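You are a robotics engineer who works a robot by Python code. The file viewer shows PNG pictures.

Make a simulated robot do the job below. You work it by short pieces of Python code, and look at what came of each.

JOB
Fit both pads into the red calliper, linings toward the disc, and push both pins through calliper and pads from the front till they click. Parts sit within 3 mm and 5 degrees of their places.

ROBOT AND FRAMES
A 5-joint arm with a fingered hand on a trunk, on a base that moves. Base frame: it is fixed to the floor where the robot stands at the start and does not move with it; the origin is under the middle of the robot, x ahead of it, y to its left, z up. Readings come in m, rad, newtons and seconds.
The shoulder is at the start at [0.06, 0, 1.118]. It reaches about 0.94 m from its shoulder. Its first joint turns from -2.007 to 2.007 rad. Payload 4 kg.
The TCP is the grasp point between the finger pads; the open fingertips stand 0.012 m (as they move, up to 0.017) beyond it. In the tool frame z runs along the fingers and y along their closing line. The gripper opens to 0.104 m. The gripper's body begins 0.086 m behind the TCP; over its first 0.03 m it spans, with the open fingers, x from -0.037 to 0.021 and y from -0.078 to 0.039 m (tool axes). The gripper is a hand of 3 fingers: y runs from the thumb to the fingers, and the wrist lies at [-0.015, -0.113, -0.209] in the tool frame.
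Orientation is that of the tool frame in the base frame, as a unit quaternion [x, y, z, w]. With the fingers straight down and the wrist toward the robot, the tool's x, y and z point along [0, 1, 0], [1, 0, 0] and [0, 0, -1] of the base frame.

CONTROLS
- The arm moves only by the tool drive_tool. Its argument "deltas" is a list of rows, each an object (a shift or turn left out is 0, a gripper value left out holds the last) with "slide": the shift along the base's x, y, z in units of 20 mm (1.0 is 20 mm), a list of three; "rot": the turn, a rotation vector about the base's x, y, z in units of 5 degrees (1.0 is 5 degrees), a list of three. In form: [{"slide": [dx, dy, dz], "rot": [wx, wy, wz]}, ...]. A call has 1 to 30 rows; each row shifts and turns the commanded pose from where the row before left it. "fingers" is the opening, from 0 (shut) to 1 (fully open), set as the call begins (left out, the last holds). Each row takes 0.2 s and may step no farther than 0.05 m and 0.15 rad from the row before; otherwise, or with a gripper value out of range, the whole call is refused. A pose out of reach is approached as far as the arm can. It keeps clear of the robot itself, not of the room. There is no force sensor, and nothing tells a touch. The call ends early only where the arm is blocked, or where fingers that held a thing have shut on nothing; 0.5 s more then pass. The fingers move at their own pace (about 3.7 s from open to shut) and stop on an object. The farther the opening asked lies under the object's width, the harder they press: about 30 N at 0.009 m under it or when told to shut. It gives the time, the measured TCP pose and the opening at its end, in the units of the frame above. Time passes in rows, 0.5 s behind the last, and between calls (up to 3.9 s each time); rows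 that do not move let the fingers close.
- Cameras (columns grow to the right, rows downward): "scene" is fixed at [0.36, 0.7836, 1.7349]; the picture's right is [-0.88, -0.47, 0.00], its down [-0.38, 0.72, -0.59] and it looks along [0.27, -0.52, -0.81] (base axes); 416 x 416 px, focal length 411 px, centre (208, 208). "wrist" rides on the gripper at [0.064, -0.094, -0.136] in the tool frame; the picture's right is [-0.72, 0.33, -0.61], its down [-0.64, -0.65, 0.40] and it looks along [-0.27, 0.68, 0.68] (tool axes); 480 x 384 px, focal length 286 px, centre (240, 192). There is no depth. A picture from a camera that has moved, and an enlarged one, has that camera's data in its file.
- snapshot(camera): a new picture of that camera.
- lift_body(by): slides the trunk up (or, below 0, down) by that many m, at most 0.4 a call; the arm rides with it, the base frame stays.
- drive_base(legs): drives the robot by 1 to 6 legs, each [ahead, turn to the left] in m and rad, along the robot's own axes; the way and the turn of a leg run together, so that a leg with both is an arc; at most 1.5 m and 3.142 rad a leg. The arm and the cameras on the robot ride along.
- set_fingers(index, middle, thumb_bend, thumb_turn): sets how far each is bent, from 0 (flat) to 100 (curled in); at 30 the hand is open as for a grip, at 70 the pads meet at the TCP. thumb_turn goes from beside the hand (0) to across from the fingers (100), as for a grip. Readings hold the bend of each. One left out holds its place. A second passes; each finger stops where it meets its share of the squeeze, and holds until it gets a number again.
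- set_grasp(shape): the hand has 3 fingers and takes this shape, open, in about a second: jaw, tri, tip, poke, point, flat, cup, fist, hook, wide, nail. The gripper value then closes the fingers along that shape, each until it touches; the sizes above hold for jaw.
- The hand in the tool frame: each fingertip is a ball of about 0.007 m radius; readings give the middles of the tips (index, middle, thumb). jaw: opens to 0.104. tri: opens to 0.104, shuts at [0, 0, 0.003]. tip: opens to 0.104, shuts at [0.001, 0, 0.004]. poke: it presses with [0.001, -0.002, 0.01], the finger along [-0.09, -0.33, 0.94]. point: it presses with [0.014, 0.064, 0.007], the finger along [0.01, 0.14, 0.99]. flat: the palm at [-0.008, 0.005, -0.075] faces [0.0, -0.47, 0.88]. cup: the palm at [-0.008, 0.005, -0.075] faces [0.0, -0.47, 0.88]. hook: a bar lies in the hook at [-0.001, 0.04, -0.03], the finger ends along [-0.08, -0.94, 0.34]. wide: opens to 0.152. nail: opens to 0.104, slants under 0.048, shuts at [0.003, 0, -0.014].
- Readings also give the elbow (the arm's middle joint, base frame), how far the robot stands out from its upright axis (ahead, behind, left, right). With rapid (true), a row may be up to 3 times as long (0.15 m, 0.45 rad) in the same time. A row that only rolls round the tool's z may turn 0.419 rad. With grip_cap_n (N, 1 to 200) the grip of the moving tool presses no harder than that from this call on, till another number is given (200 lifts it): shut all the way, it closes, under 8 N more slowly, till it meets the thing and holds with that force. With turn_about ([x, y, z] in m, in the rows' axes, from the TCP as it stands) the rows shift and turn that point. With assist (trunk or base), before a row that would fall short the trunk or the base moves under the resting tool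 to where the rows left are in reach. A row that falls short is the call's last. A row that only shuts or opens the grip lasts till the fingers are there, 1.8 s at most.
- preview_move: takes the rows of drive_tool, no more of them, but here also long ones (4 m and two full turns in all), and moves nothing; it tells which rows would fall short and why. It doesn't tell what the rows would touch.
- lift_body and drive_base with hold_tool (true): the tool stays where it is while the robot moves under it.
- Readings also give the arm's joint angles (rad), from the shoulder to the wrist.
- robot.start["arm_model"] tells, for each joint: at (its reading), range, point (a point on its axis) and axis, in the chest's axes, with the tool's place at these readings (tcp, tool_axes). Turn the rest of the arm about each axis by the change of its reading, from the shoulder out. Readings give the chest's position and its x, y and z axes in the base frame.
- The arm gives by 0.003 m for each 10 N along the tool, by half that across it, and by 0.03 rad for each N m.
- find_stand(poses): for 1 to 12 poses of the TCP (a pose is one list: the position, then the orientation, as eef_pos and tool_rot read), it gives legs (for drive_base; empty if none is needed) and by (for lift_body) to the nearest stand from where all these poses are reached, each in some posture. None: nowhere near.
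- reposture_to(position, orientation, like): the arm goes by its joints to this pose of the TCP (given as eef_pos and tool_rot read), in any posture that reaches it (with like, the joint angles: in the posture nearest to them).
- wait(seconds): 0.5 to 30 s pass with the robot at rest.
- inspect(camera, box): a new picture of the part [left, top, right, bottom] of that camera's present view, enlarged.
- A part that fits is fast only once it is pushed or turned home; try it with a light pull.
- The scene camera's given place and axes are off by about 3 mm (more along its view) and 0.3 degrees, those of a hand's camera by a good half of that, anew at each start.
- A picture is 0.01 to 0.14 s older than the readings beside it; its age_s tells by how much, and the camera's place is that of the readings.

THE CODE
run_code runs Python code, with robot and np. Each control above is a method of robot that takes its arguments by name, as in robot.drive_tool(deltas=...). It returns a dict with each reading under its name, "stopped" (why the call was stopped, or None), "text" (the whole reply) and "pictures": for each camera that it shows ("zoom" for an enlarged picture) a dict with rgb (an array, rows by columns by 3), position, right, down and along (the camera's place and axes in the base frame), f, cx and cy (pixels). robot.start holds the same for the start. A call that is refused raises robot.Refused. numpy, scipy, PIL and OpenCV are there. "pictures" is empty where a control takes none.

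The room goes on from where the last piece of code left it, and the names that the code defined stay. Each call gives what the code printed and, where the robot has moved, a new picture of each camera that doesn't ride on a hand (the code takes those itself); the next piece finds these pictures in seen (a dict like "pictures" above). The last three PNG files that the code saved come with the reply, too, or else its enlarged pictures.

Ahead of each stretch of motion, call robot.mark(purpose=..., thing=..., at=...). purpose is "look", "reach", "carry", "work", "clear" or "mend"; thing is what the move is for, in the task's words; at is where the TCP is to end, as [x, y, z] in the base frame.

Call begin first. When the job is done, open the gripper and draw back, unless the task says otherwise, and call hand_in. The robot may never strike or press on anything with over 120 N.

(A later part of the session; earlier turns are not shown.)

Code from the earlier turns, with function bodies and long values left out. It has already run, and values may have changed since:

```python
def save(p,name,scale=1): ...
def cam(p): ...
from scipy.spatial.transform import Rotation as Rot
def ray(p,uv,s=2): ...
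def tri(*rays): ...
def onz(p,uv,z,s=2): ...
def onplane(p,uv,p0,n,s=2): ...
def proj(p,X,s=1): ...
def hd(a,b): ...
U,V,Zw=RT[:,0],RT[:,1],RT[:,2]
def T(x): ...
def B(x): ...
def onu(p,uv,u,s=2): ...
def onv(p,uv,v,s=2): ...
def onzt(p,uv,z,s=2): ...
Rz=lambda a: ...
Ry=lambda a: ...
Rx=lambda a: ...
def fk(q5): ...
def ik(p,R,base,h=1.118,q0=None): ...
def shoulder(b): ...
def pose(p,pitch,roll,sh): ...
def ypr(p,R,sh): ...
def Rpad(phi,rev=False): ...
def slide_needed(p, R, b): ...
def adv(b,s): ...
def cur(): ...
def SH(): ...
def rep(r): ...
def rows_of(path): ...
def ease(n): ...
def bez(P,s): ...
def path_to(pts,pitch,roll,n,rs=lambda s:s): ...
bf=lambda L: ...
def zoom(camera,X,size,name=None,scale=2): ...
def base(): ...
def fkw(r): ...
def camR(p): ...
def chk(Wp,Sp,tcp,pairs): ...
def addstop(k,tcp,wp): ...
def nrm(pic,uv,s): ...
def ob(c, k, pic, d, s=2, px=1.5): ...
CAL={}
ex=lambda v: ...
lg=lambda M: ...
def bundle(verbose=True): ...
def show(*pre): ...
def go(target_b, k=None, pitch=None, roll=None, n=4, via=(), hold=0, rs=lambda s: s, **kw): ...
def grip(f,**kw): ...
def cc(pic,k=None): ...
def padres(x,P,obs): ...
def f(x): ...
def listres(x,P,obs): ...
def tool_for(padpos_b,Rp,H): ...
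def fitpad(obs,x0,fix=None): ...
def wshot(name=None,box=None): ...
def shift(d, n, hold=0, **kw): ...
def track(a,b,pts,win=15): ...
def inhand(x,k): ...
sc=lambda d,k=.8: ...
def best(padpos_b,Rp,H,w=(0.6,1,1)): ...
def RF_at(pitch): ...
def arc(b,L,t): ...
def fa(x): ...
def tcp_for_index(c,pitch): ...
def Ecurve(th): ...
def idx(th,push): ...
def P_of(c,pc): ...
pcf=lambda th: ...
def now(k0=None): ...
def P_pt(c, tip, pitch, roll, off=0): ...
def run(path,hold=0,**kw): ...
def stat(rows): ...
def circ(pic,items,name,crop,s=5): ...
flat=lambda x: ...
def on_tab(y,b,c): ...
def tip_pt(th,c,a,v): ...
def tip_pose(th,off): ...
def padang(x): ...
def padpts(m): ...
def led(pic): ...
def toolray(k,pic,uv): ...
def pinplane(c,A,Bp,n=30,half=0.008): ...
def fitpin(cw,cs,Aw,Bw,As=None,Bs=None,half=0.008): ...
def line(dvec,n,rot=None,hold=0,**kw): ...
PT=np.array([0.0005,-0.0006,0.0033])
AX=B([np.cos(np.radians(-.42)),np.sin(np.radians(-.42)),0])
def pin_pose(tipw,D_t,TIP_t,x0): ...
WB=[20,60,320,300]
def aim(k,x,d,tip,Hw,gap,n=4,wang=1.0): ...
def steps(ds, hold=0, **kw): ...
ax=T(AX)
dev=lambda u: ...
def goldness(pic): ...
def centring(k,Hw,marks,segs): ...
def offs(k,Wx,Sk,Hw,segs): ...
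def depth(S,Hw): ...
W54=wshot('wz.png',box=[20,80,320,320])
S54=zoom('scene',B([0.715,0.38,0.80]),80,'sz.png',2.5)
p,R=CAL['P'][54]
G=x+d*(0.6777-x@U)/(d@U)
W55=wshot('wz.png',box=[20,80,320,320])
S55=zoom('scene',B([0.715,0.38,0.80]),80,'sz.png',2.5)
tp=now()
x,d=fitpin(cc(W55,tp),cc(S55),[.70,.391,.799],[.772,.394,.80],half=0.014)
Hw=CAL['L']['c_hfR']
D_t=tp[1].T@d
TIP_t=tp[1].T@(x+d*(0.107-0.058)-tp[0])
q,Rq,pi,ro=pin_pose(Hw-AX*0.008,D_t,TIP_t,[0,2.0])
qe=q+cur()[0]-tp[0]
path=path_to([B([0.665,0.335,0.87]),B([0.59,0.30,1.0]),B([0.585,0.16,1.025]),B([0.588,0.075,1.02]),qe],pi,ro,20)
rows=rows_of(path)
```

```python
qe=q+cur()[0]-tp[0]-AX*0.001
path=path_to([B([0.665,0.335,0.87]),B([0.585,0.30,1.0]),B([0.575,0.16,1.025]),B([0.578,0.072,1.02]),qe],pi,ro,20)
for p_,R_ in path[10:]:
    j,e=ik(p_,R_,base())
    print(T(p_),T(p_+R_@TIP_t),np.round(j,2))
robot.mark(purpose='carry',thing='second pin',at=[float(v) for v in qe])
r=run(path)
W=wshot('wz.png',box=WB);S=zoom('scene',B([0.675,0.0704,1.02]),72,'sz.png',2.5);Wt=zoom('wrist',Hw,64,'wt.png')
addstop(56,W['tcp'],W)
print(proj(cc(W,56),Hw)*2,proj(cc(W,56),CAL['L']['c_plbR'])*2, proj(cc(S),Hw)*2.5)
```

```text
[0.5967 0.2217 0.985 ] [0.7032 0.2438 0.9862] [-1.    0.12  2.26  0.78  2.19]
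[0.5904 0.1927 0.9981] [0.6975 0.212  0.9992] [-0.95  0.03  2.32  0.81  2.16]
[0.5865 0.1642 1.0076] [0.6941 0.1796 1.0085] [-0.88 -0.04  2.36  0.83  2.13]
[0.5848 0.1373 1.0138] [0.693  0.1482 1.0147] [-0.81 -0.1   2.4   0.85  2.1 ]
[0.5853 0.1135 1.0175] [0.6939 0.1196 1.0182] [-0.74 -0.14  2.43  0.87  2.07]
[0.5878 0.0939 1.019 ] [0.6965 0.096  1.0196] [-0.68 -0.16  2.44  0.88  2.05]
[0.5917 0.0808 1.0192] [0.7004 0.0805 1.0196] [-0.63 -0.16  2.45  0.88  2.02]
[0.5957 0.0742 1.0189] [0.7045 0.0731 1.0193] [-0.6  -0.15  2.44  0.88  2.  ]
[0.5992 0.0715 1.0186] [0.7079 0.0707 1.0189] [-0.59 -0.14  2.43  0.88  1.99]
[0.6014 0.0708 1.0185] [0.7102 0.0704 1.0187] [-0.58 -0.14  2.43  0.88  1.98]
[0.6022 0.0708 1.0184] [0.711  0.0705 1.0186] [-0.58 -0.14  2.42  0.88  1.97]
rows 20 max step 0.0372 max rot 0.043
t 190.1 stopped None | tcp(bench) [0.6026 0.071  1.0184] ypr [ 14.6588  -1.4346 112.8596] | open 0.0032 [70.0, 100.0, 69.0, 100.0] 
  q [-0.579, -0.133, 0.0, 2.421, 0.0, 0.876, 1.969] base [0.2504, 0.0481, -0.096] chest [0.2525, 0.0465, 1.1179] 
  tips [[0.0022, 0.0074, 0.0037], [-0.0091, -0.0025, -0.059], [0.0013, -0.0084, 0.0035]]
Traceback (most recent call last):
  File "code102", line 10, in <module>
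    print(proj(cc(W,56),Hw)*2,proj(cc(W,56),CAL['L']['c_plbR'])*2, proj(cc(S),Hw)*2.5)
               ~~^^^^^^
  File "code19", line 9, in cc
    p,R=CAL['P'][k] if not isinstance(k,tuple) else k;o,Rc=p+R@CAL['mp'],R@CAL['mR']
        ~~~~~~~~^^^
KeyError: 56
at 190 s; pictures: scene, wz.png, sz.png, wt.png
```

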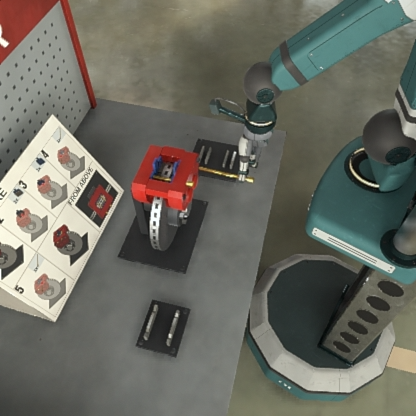

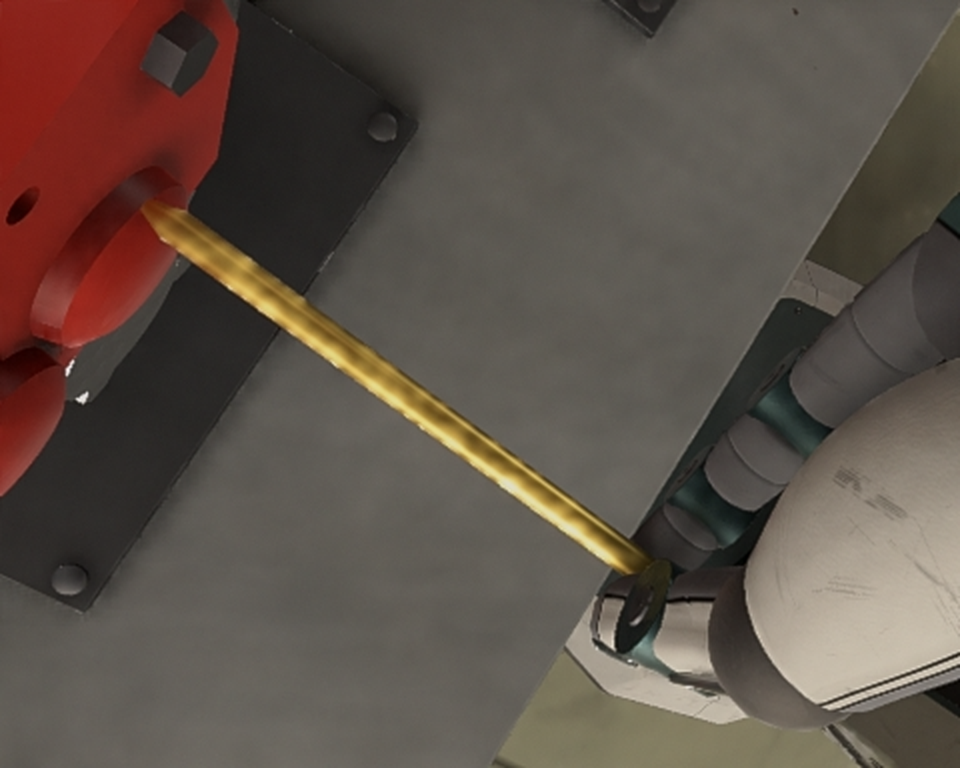

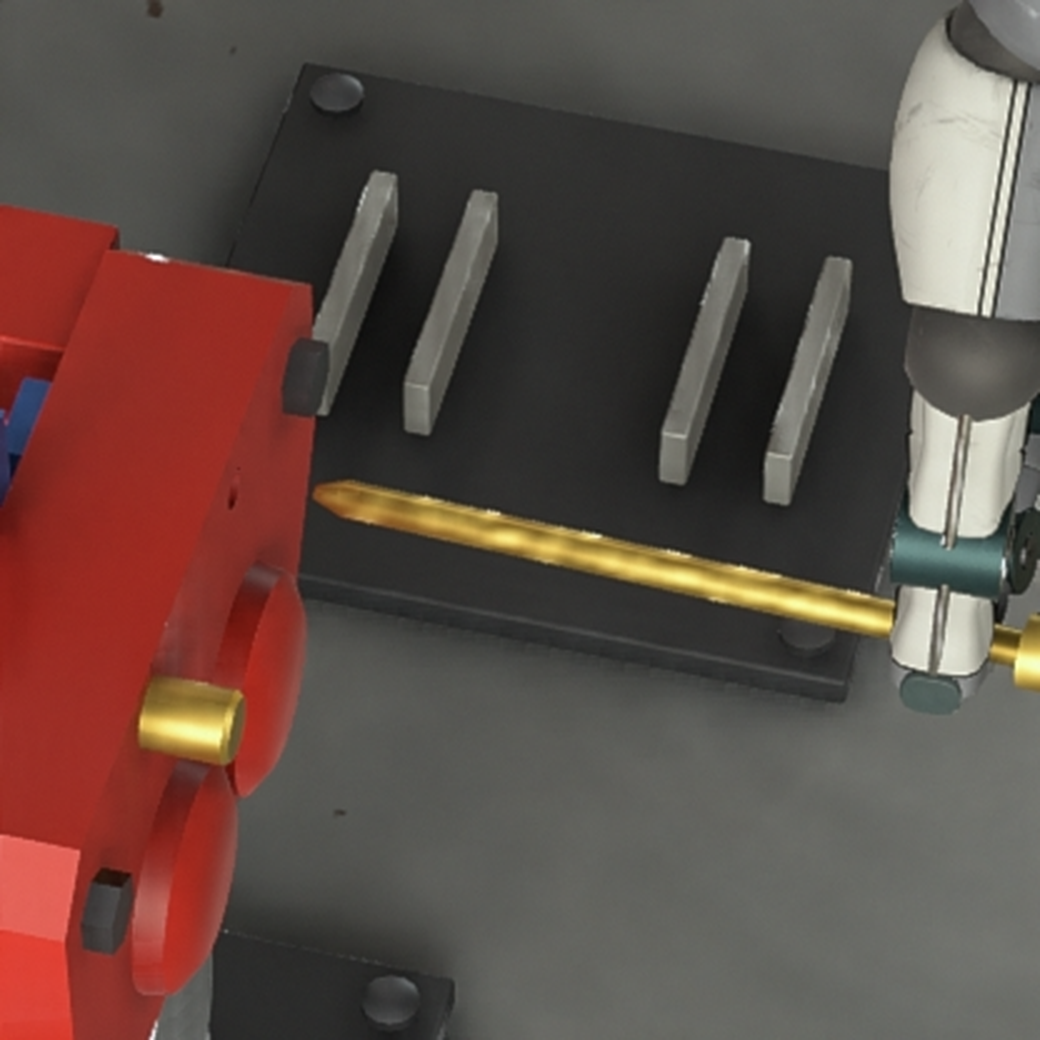

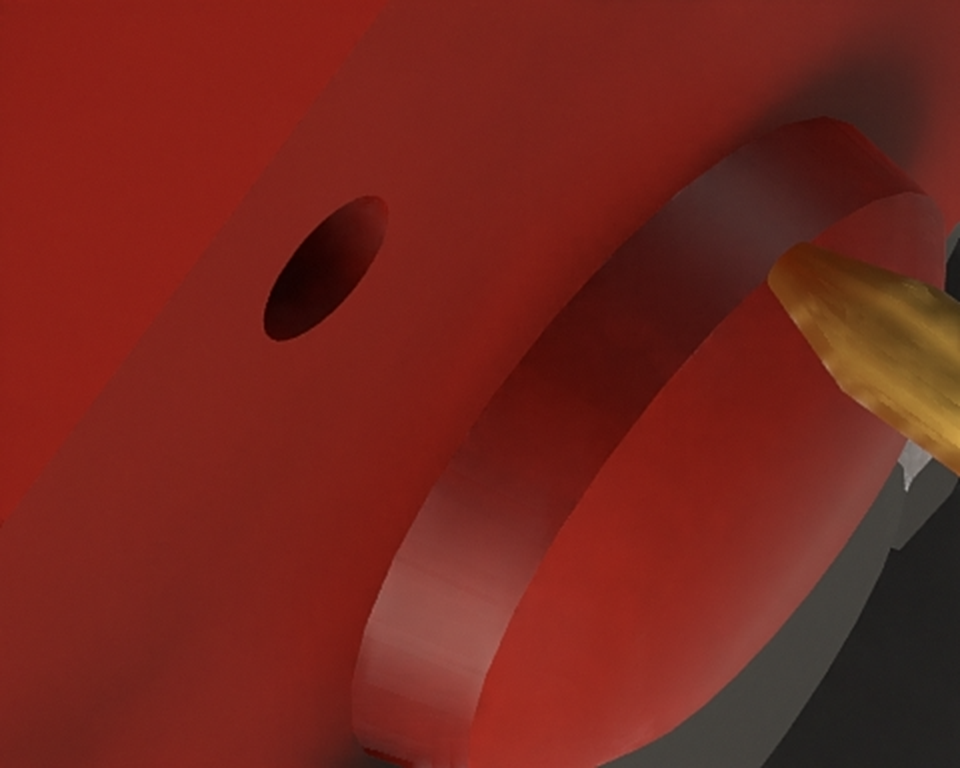

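```python
ob('w',56,W,{'c_hfR':(23,206),'c_plbR':(382,127)},px=1.5);bundle()
Ht,e1=tri(ray(cc(Wt,56),(326,268)),ray(cc(S),(234,487.5),2.5))[:2]
tip,e2=tri(ray(cc(Wt,56),(788,262)),ray(cc(S),(316,495),2.5))[:2]
print(T(Ht),e1,T(tip),e2,T(CAL['L']['c_hfR']),T(CAL['P'][56][0]))
pp=CAL['P'][56][0];a=T(pp+(tip-pp)*0.2)
x,d=fitpin(cc(W,56),cc(S),a,T(tip+(pp-tip)*0.18),half=.009)
print('tip on axis',T(x+d*((tip-x)@d)), 'at pinch',T(x+d*((pp-x)@d)), T(AX))
```

```text
cost 137.84930478313288 scene [ 0.0004 -0.0039 -0.0021] [-0.0011 -0.0709 -0.2003] mount [-0.004  -0.0011  0.0018] [ 0.1497  0.0611 -0.0486]
[0.7208 0.0702 1.0185] [0. 0.] [0.7101 0.0607 1.0093] [0.0001 0.0001] [0.7207 0.0703 1.0184] [0.6026 0.0711 1.0182]
  pts 27 width 0.0060 rms px 0.23
  pts 30 width 0.0066 rms px 0.33
pin at [0.6574 0.0659 1.0138] yaw -5.54 pitch up -3.95
tip on axis [0.7101 0.0608 1.0101] at pinch [0.6026 0.0713 1.0176] [ 1.     -0.0073  0.    ]
at 190 s; pictures: none, as the robot has not moved
```

```python
robot.mark(purpose='carry',thing='second pin',at=[float(v) for v in Ht-AX*0.111])
r=aim(56,x,d,tip,Ht,0.003)
W=wshot('wz.png',box=WB);S=zoom('scene',B([0.675,0.0704,1.02]),72,'sz.png',2.5);Wt=zoom('wrist',Hw,64,'wt.png')
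```

```text
tcp [0.6094 0.0709 1.019 ] pitch,roll [  2.7519 106.9965]
rows 4 max step 0.0024 max rot 0.038
t 191.4 stopped None | tcp(bench) [0.6099 0.0701 1.0178] ypr [ 13.5213   2.6505 106.9308] | open 0.0032 [70.0, 100.0, 69.0, 100.0] 
  q [-0.564, -0.155, 0.0, 2.447, 0.0, 0.801, 1.868] base [0.2504, 0.0481, -0.096] chest [0.2521, 0.0474, 1.118] 
  tips [[0.0022, 0.0074, 0.0037], [-0.0091, -0.0025, -0.059], [0.0013, -0.0084, 0.0035]]
at 191 s; pictures: scene, wz.png, sz.png, wt.png
```

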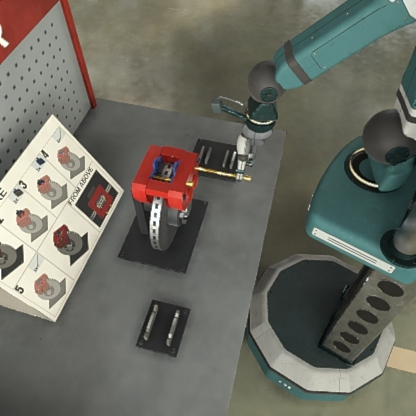

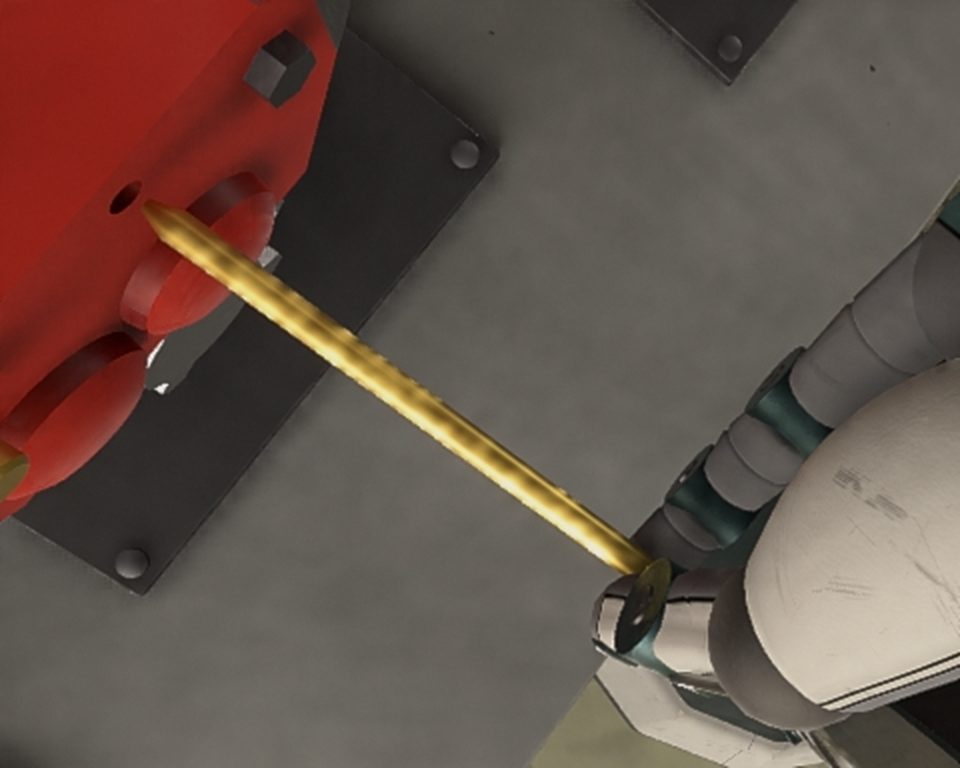

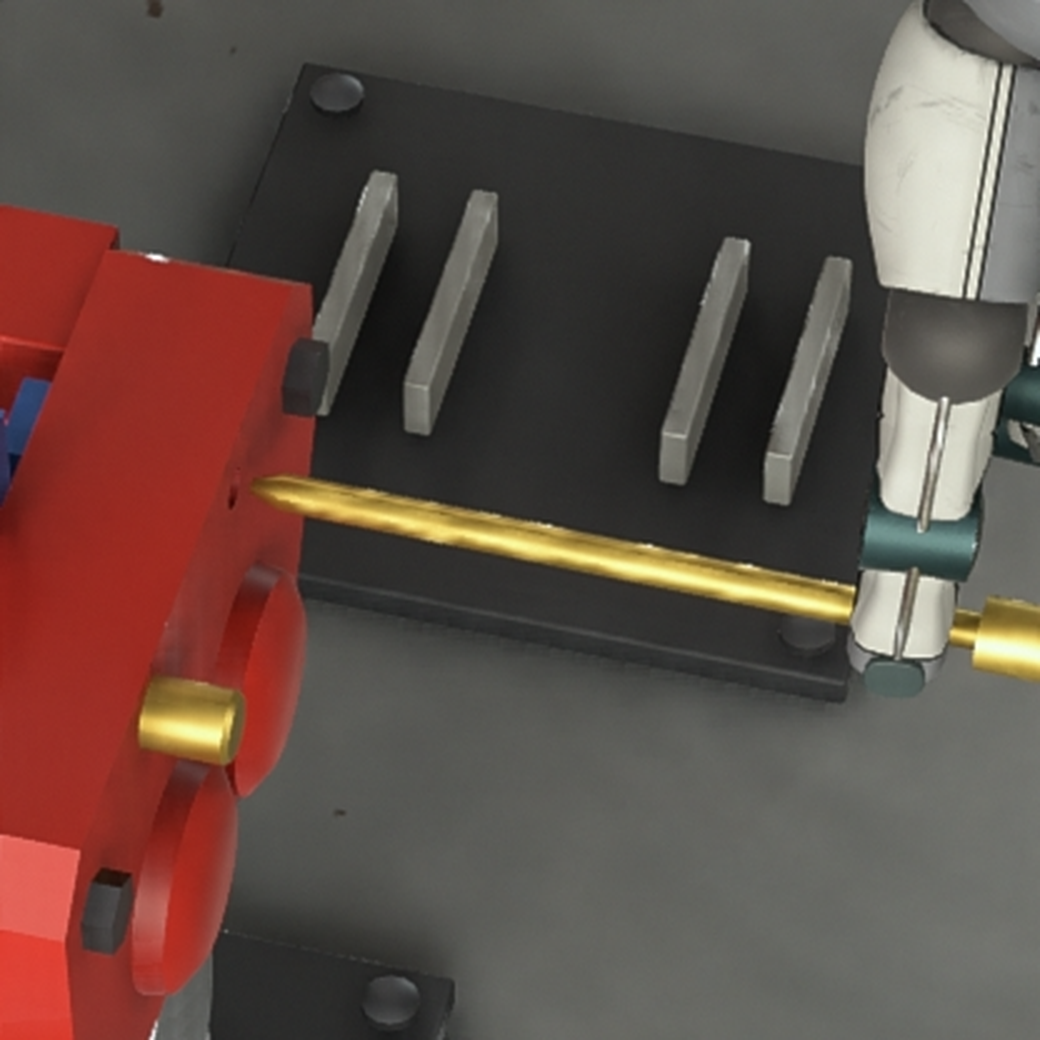

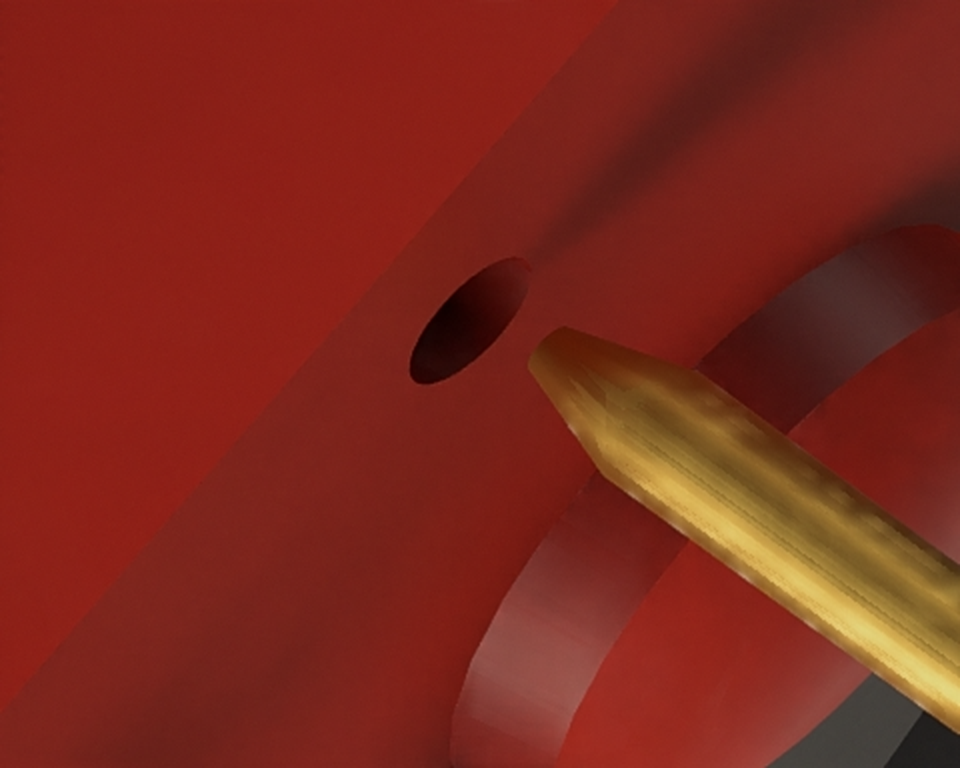

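```python
addstop(57,W['tcp'],W);ob('w',57,W,{'c_hfR':(125,197),'c_plbR':(465,154)},px=1.5);bundle()
Ht,e1=tri(ray(cc(Wt,57),(470,321)),ray(cc(S),(234,487.5),2.5))[:2]
tip,e2=tri(ray(cc(Wt,57),(548,346)),ray(cc(S),(252,487),2.5))[:2]
print(T(Ht),e1,T(tip),e2,T(CAL['P'][57][0]))
pp=CAL['P'][57][0];a=T(pp+(tip-pp)*0.2)
x,d=fitpin(cc(W,57),cc(S),a,T(tip+(pp-tip)*0.18),half=.009)
print('tip on axis',T(x+d*((tip-x)@d)), 'at pinch',T(x+d*((pp-x)@d)), 'bore at pinch',T(Ht+AX*((pp-Ht)@AX)))
```

```text
cost 141.90836593683474 scene [ 0.0004 -0.0039 -0.0021] [-0.0003 -0.0728 -0.2016] mount [-0.004  -0.0011  0.0018] [ 0.1476  0.0643 -0.0459]
[0.7206 0.0704 1.0186] [0.0001 0.0001] [0.7179 0.0693 1.0183] [0.0002 0.0002] [0.6096 0.0706 1.0182]
  pts 18 width 0.0060 rms px 0.28
  pts 30 width 0.0067 rms px 0.12
pin at [0.6648 0.0701 1.0189] yaw -0.55 pitch up 0.05
tip on axis [0.7179 0.0695 1.0189] at pinch [0.6096 0.0706 1.0188] bore at pinch [0.6096 0.0712 1.0186]
at 191 s; pictures: none, as the robot has not moved
```

```python
robot.mark(purpose='work',thing='second pin',at=[float(v) for v in cur()[0]+AX*0.061])
r=steps([ax*.001+np.array([0,.0008,0]),ax*.002,ax*.003,ax*.004]+[ax*.005]*9+[ax*.004,ax*.002])
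W=wshot('wz.png',box=WB);S=zoom('scene',B([0.72,0.08,1.02]),100,'sz.png',2.5);depth(S,Hw)
```

```text
rows 15 max step 0.0050 max rot 0.000
t 194.6 stopped None | tcp(bench) [0.6659 0.0695 1.0202] ypr [ 11.3091   1.6752 104.5383] | open 0.0006 [69.0, 100.0, 71.0, 100.0] 
  q [-0.524, 0.019, 0.0, 2.262, 0.0, 0.833, 1.824] base [0.2503, 0.0481, -0.094] chest [0.251, 0.046, 1.1196] 
  tips [[0.0022, 0.0074, 0.0037], [-0.0085, -0.0016, -0.0603], [-0.0018, -0.0054, 0.0017]]
gold edges along the bore (mm from the face) [-47.2 -44.2]
at 195 s; pictures: scene, wz.png, sz.png
```

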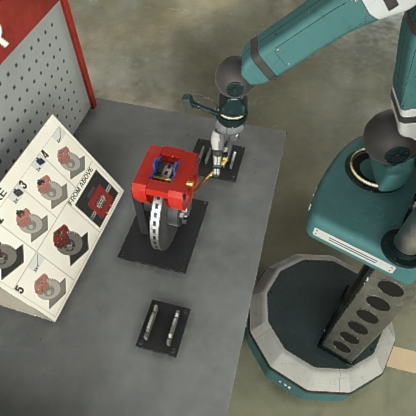

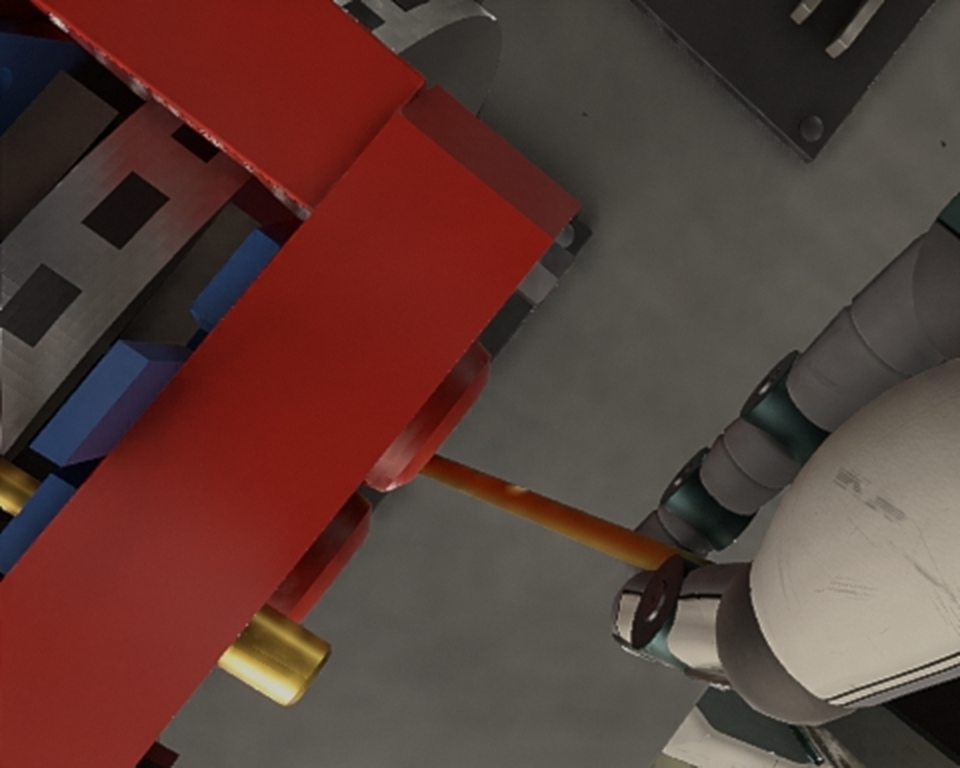

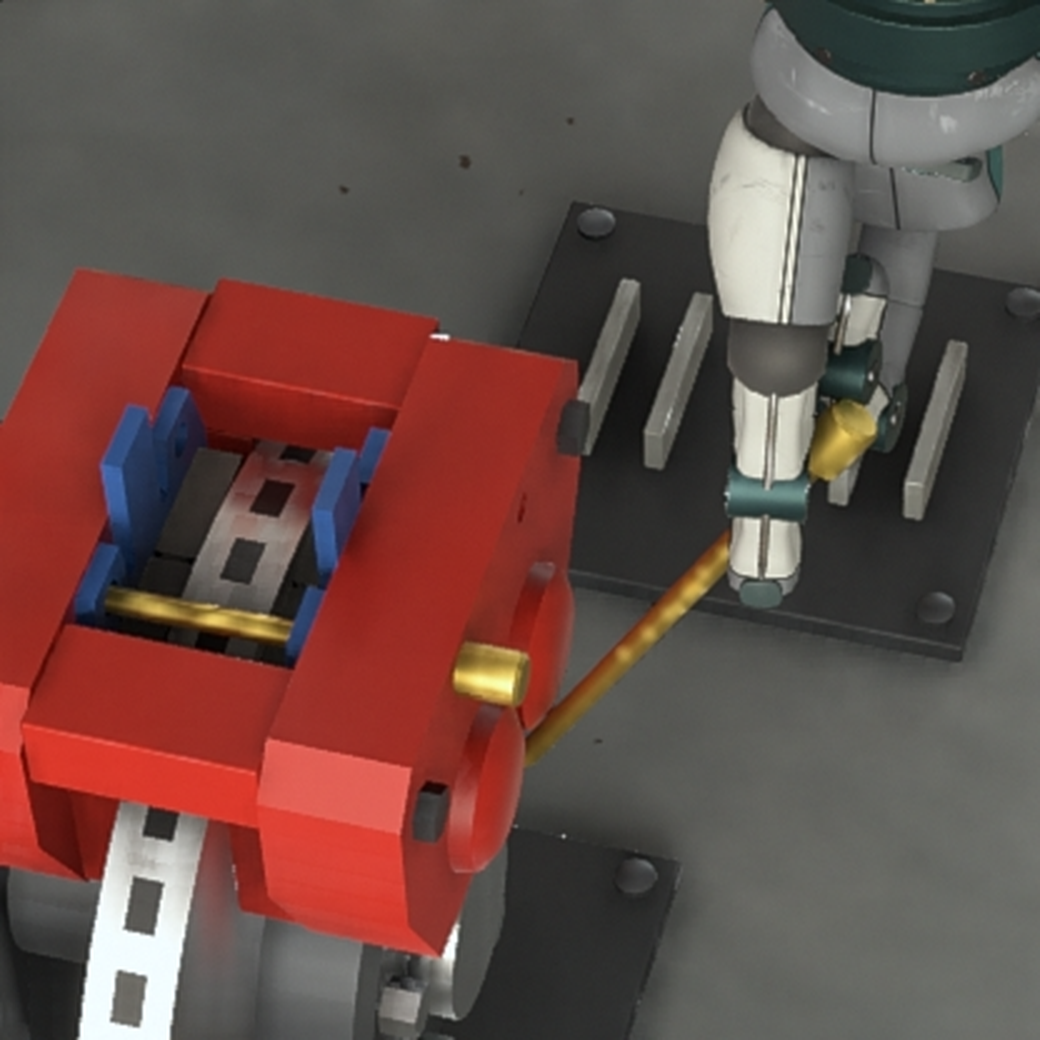

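```python
W=wshot('wz.png',box=[120,140,320,300]);S=zoom('scene',B([0.675,0.07,1.0]),60,'sz.png',2.5)
F=robot.snapshot(camera='wrist')['pictures']['wrist'];save(F,'wf.png',2)
print(now() if callable(now) else now)
```

```text
(array([0.6314, 0.2221, 1.0201]), array([[ 0.9841,  0.1563, -0.0848],
       [ 0.1756, -0.7785,  0.6026],
       [ 0.0282, -0.6079, -0.7935]]))
at 195 s; pictures: wz.png, sz.png, wf.png
```

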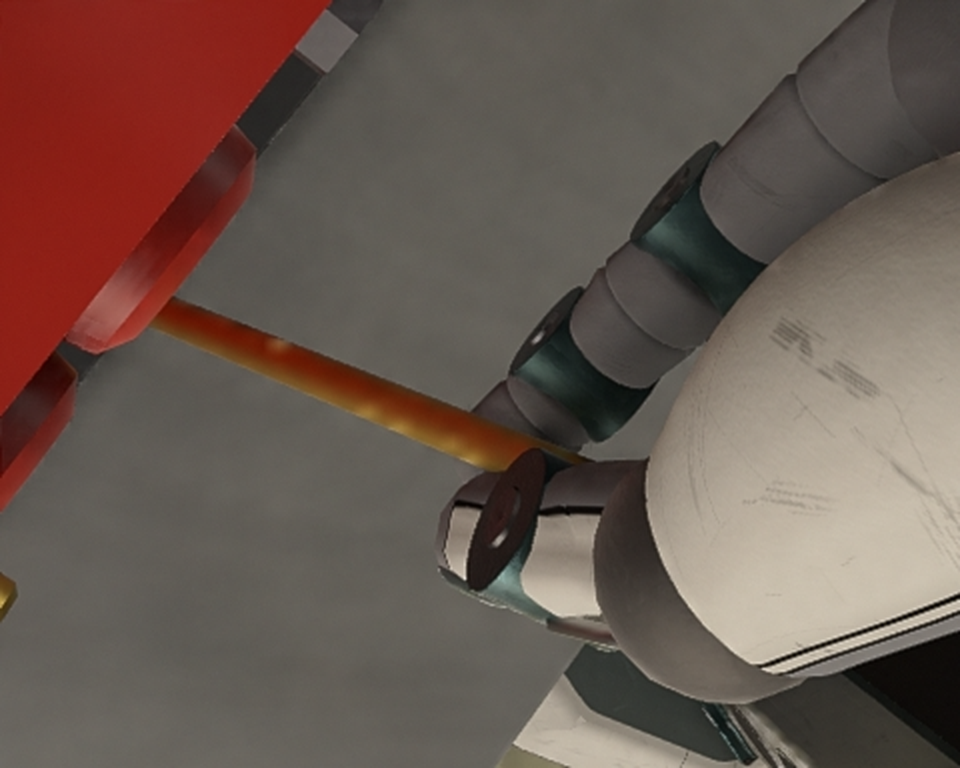

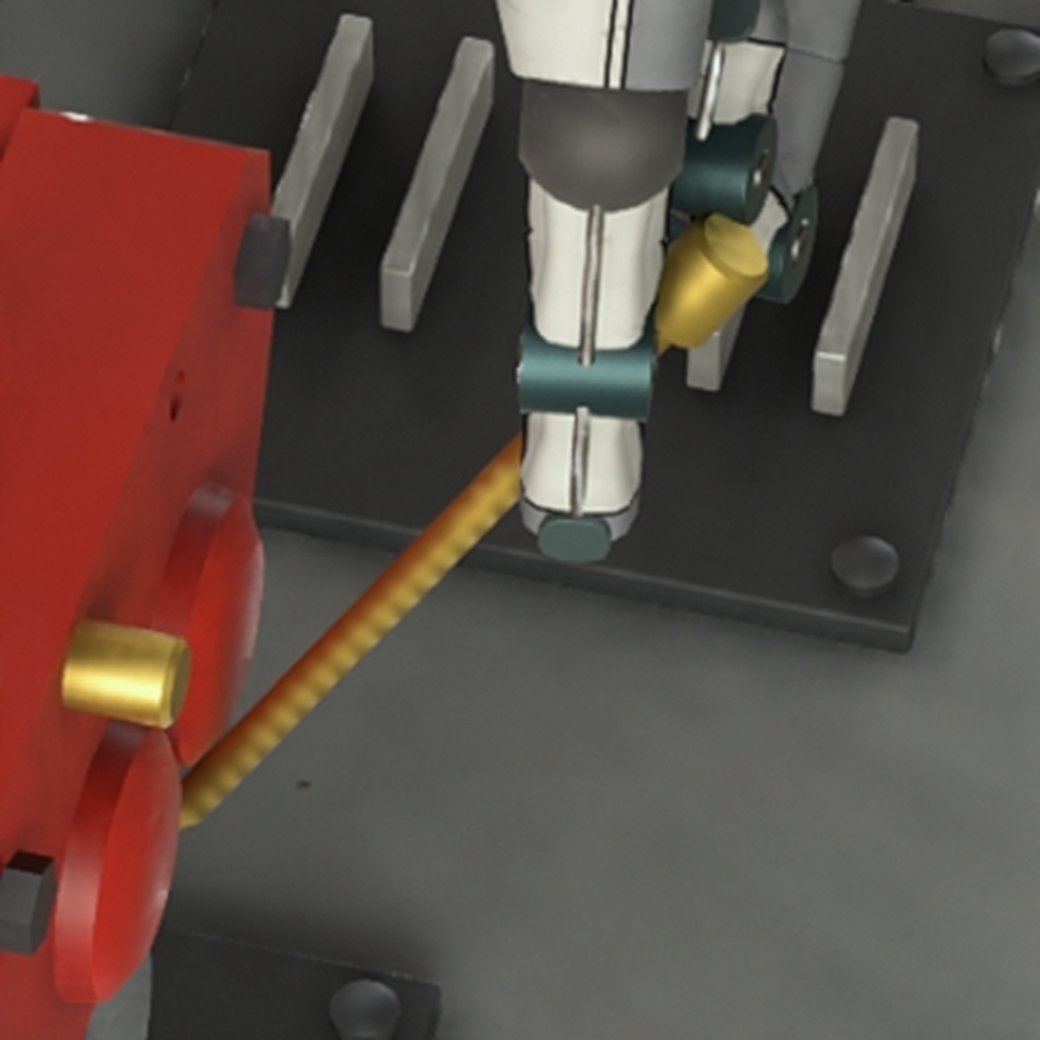

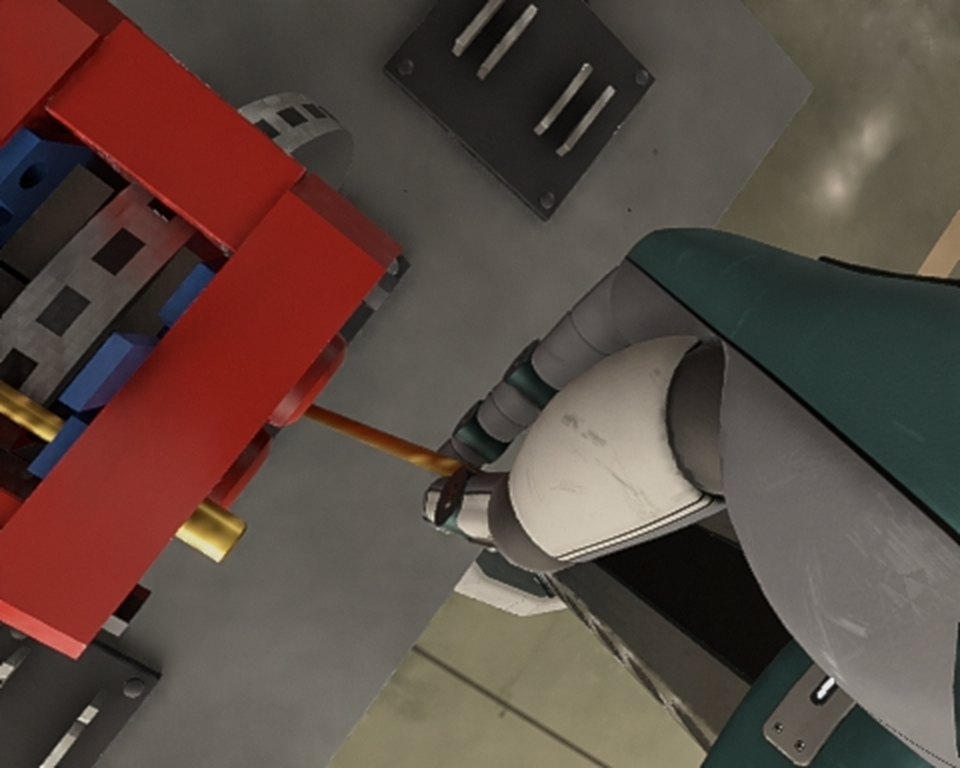

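```python
tp=now()
cw=cc(W,tp);cs=cc(S)
def plane(c,a,b,s):
    r1=ray(c,a,s);r2=ray(c,b,s);n=np.cross(r1[1],r2[1]);n/=np.linalg.norm(n);return n,n@r1[0]
n1,d1=plane(cw,(165,313),(480,441),2);n2,d2=plane(cs,(520,462),(187,805),2.5)
d=np.cross(n1,n2);print('sin',np.linalg.norm(d));d/=np.linalg.norm(d);d*=np.sign(d@U)
x=np.linalg.solve(np.array([n1,n2,U]),[d1,d2,0.68])
he=tri((x,d),ray(cs,(735,247),2.5));hb=tri((x,d),ray(cs,(680,325),2.5))
print('dir',T(d),'head end',T(he[0]),he[1],'head base',T(hb[0]),hb[1])
tip=he[0]+d*0.132;print('tip',T(tip))
for s in (0,.014,.02,.025,.03,.04,.05,.132):print(s,tp[1].T@(he[0]+d*s-tp[0]))
print({k:np.round(T(v),4) for k,v in CAL['L'].items() if k.startswith('c_')})
print(proj(cc(F,tp),CAL['L']['c_hfL']-AX*0.014)*2)
```

```text
sin 0.8833920508644478
dir [ 0.5352  0.2123 -0.8176] head end [0.6486 0.0585 1.0543] [0.0003 0.0003] head base [0.6555 0.0618 1.0422] [0.0013 0.0013]
tip [0.7192 0.0865 0.9464]
0 [-0.0154 -0.011  -0.0353]
0.014 [-0.0084 -0.0066 -0.024 ]
0.02 [-0.0054 -0.0047 -0.0192]
0.025 [-0.0029 -0.0031 -0.0151]
0.03 [-0.0004 -0.0016 -0.0111]
0.04 [ 0.0046  0.0016 -0.003 ]
0.05 [0.0096 0.0047 0.005 ]
0.132 [0.0505 0.0304 0.0713]
{'c_bbL': array([0.8371, 0.1534, 1.0282]), 'c_bbR': array([0.8366, 0.0334, 1.028 ]), 'c_bfL': array([0.8058, 0.1536, 1.0278]), 'c_bfR': array([0.8051, 0.0329, 1.0277]), 'c_boL': array([0.8048, 0.1612, 1.0258]), 'c_boR': array([0.8044, 0.0264, 1.0259]), 'c_brL': array([0.8051, 0.133 , 1.0257]), 'c_brR': array([0.8042, 0.0545, 1.0261]), 'c_fbL': array([0.7528, 0.1541, 1.0283]), 'c_ffL': array([0.7214, 0.1541, 1.0282]), 'c_hbL': array([0.8056, 0.1174, 1.0181]), 'c_hbR': array([0.8051, 0.0698, 1.0183]), 'c_hfL': array([0.721 , 0.1182, 1.0184]), 'c_hfR': array([0.7207, 0.0703, 1.0184]), 'c_plbR': array([ 0.7192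, -0.0142,  0.7717]), 'c_vent0': array([0.7789, 0.0939, 1.0102]), 'c_ventL': array([0.779 , 0.1147, 1.0086]), 'c_ventR': array([0.7788, 0.0731, 1.0085])}
[234.3117 542.6486]
at 195 s; pictures: none, as the robot has not moved
```

```python
TIPW=tip.copy();piv=he[0]+d*0.04;Lp=np.linalg.norm(TIPW-piv);d0=d.copy()
rv=np.cross(d0,AX);ang=np.arctan2(np.linalg.norm(rv),d0@AX);rv/=np.linalg.norm(rv);print(np.degrees(ang),Lp)
def arcpt(a): return TIPW-Lp*Rot.from_rotvec(rv*a).apply(d0)
aa=np.radians([0,1,3,6,9,12,14])
ds=[np.array([-.0015,-.0003,.0007])]*3+[T(arcpt(b)-arcpt(a)) for a,b in zip(aa[:-1],aa[1:])]
robot.mark(purpose='mend',thing='second pin',at=[float(v) for v in tp[0]+arcpt(ang)-arcpt(0)])
r=steps(ds)
W=wshot('wz.png',box=WB);S=zoom('scene',B([0.675,0.07,0.99]),72,'sz.png',2.5)
```

```text
57.74879892632994 0.09200000000000007
rows 9 max step 0.0048 max rot 0.000
t 196.8 stopped None | tcp(bench) [0.649  0.075  1.0085] ypr [ 12.8676   2.7521 106.313 ] | open 0.0 [70.0, 100.0, 71.0, 100.0] 
  q [-0.545, -0.019, 0.0, 2.347, 0.0, 0.766, 1.848] base [0.2504, 0.0481, -0.096] chest [0.2521, 0.0467, 1.1173] 
  tips [[0.0024, 0.0048, 0.0036], [-0.0084, -0.0028, -0.0583], [-0.0006, -0.0049, 0.0022]]
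at 197 s; pictures: scene, wz.png, sz.png
```

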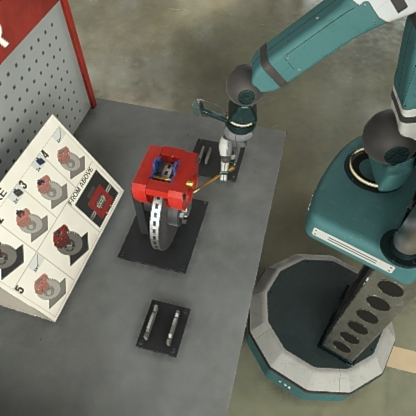

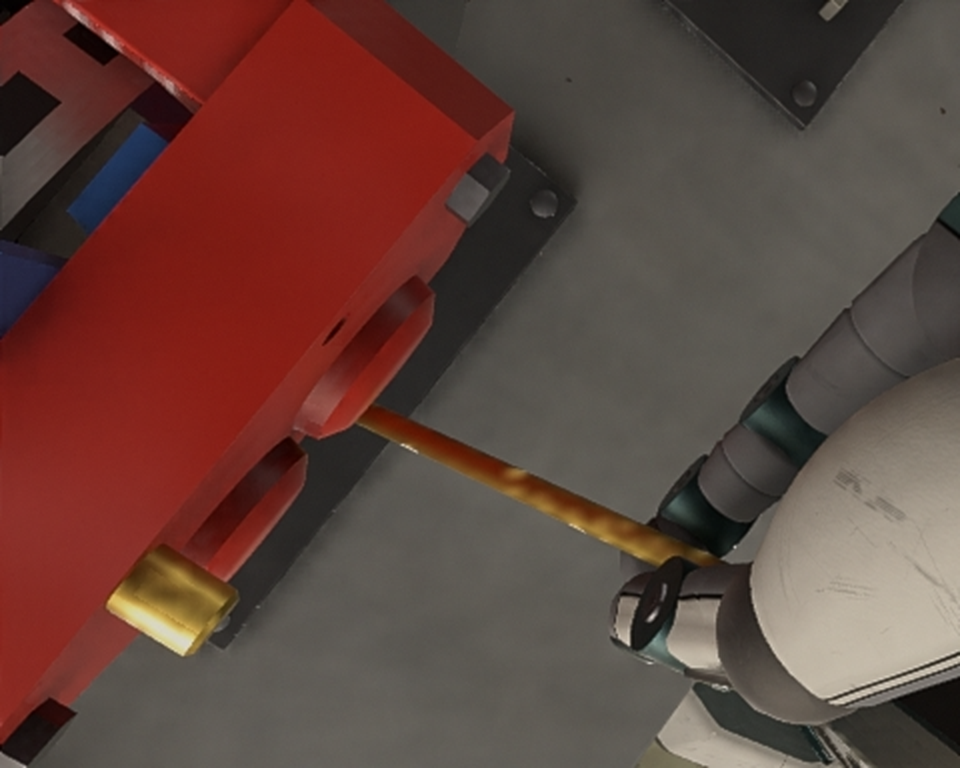

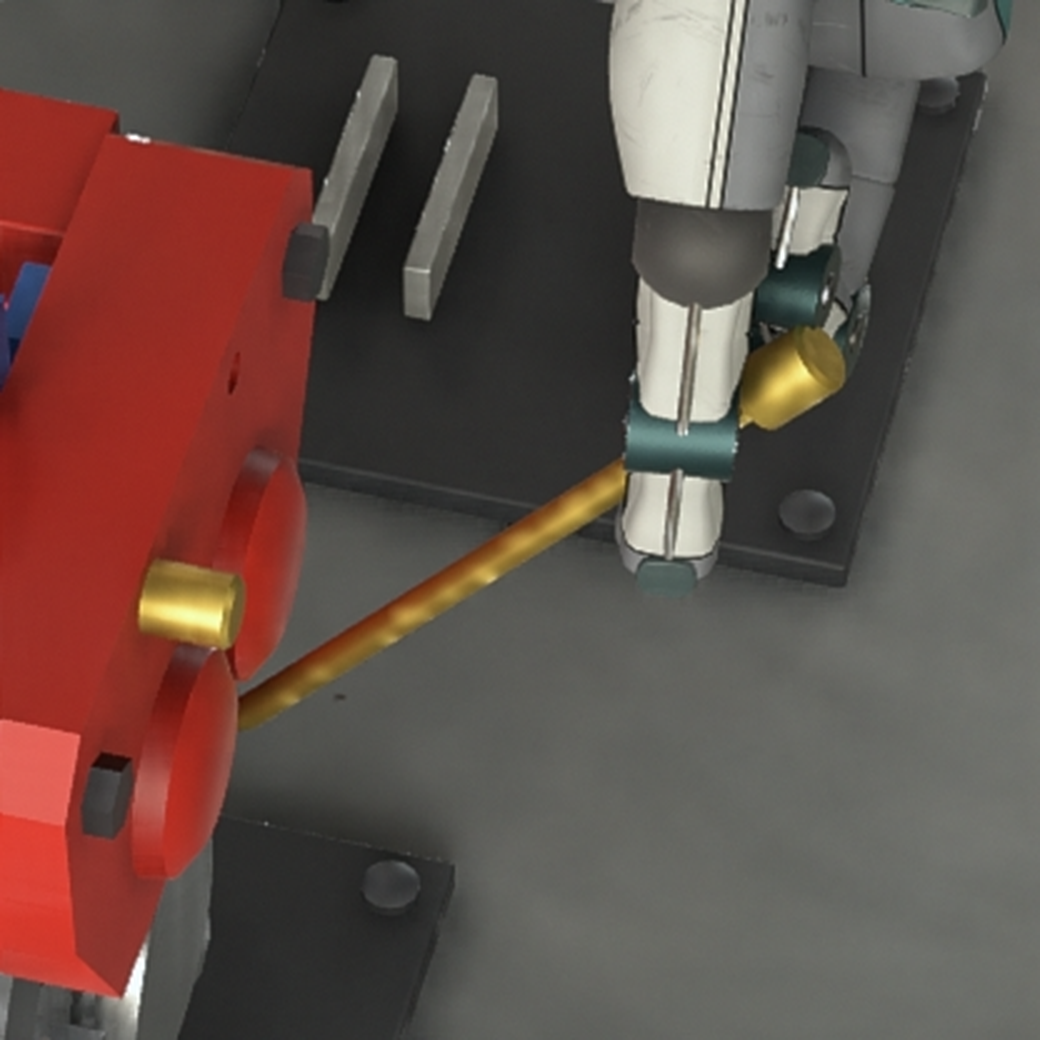

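```python
def pinmeas(wa,wb,sa,sb,hend,k=None):
    tp=now();cw=cc(W,tp if k is None else k);cs=cc(S)
    n1,d1=plane(cw,wa,wb,2);n2,d2=plane(cs,sa,sb,2.5)
    d=np.cross(n1,n2);d/=np.linalg.norm(d);d*=np.sign(d@U)
    x=np.linalg.solve(np.array([n1,n2,U]),[d1,d2,0.68])
    he,e=tri((x,d),ray(cs,hend,2.5))[:2]
    print('dir',T(d),'head end',T(he),e,'tip',T(he+d*.132),'tool dir',tp[1].T@d)
    for s in (0,.014,.02,.025,.03,.04):print(s,tp[1].T@(he+d*s-tp[0]))
    return tp,he,d
tp,he,d=pinmeas((368,415),(660,550),(620,480),(245,712),(820,358))
```

```text
dir [ 0.6997  0.189  -0.689 ] head end [0.6278 0.0625 1.0391] [0.0001 0.0001] tip [0.7201 0.0874 0.9482] tool dir [0.6543 0.258  0.7109]
0 [-0.0188 -0.0088 -0.0331]
0.014 [-0.0097 -0.0052 -0.0231]
0.02 [-0.0057 -0.0036 -0.0189]
0.025 [-0.0025 -0.0024 -0.0153]
0.03 [ 0.0008 -0.0011 -0.0118]
0.04 [ 0.0073  0.0015 -0.0047]
at 197 s; pictures: none, as the robot has not moved
```

```python
S2=zoom('scene',B([0.715,0.094,0.92]),64)
import cv2
im=cv2.resize(S2['rgb'],None,fx=2.5,fy=2.5,interpolation=cv2.INTER_CUBIC).copy()
c=cc(S2)
for uu,col in ((0.72,(0,255,0)),):
    for a in np.arange(0,360,10):
        q_=proj(c,B([uu,0.094+0.055*np.cos(np.radians(a)),0.89+0.055*np.sin(np.radians(a))]))*2.5
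        cv2.circle(im,(int(q_[0]),int(q_[1])),2,col,-1)
q_=proj(c,he+d*.132)*2.5;cv2.circle(im,(int(q_[0]),int(q_[1])),4,(0,0,255),-1)
from PIL import Image
Image.fromarray(im).save('hub.png')
```

```text
at 197 s; pictures: hub.png
```

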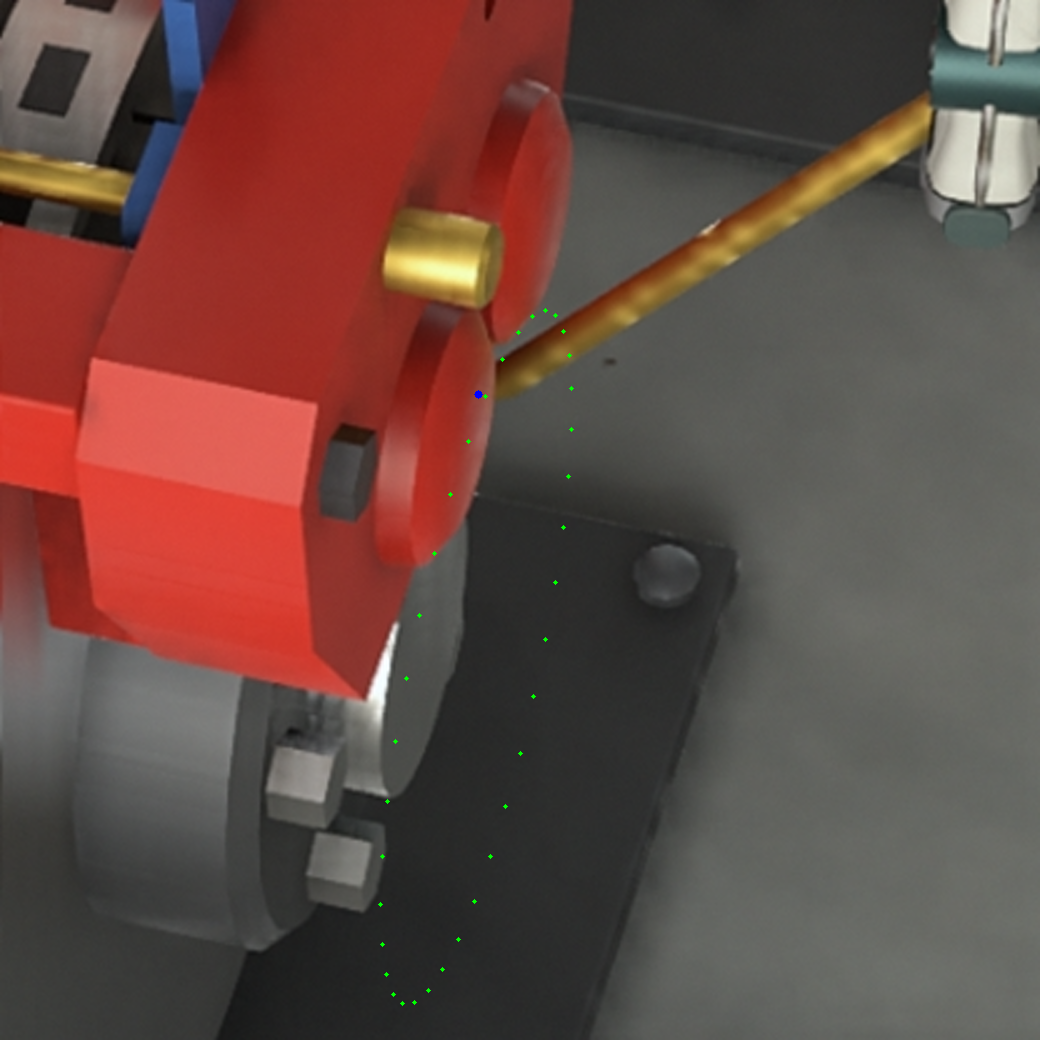

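```python
o,dr=ray(cc(S2),(365,697),2.5);print('lower corner',T(o+dr*((0.721-o@U)/(dr@U))))
TIPW=he+d*.132;Lp=0.099;d0=d.copy()
rv=np.cross(d0,AX);ang=np.arctan2(np.linalg.norm(rv),d0@AX);rv/=np.linalg.norm(rv);print(np.degrees(ang))
aa=np.radians([0,1.5,4,7,9.5,11])
r=steps([T(arcpt(b)-arcpt(a)) for a,b in zip(aa[:-1],aa[1:])])
W=wshot('wz.png',box=WB);S=zoom('scene',B([0.675,0.07,0.99]),72,'sz.png',2.5)
```

```text
lower corner [0.721  0.1452 0.9487]
45.711602418177606
rows 5 max step 0.0052 max rot 0.000
t 198.1 stopped None | tcp(bench) [0.6367 0.0768 0.9945] ypr [ 13.6277   2.791  107.0778] | open 0.0014 [70.0, 100.0, 71.0, 100.0] 
  q [-0.565, -0.019, 0.0, 2.396, 0.0, 0.716, 1.869] base [0.2504, 0.0481, -0.096] chest [0.2522, 0.0468, 1.1173] 
  tips [[0.0022, 0.005, 0.0022], [-0.008, -0.0013, -0.0581], [-0.0019, -0.0057, 0.0016]]
at 198 s; pictures: scene, wz.png, sz.png
```

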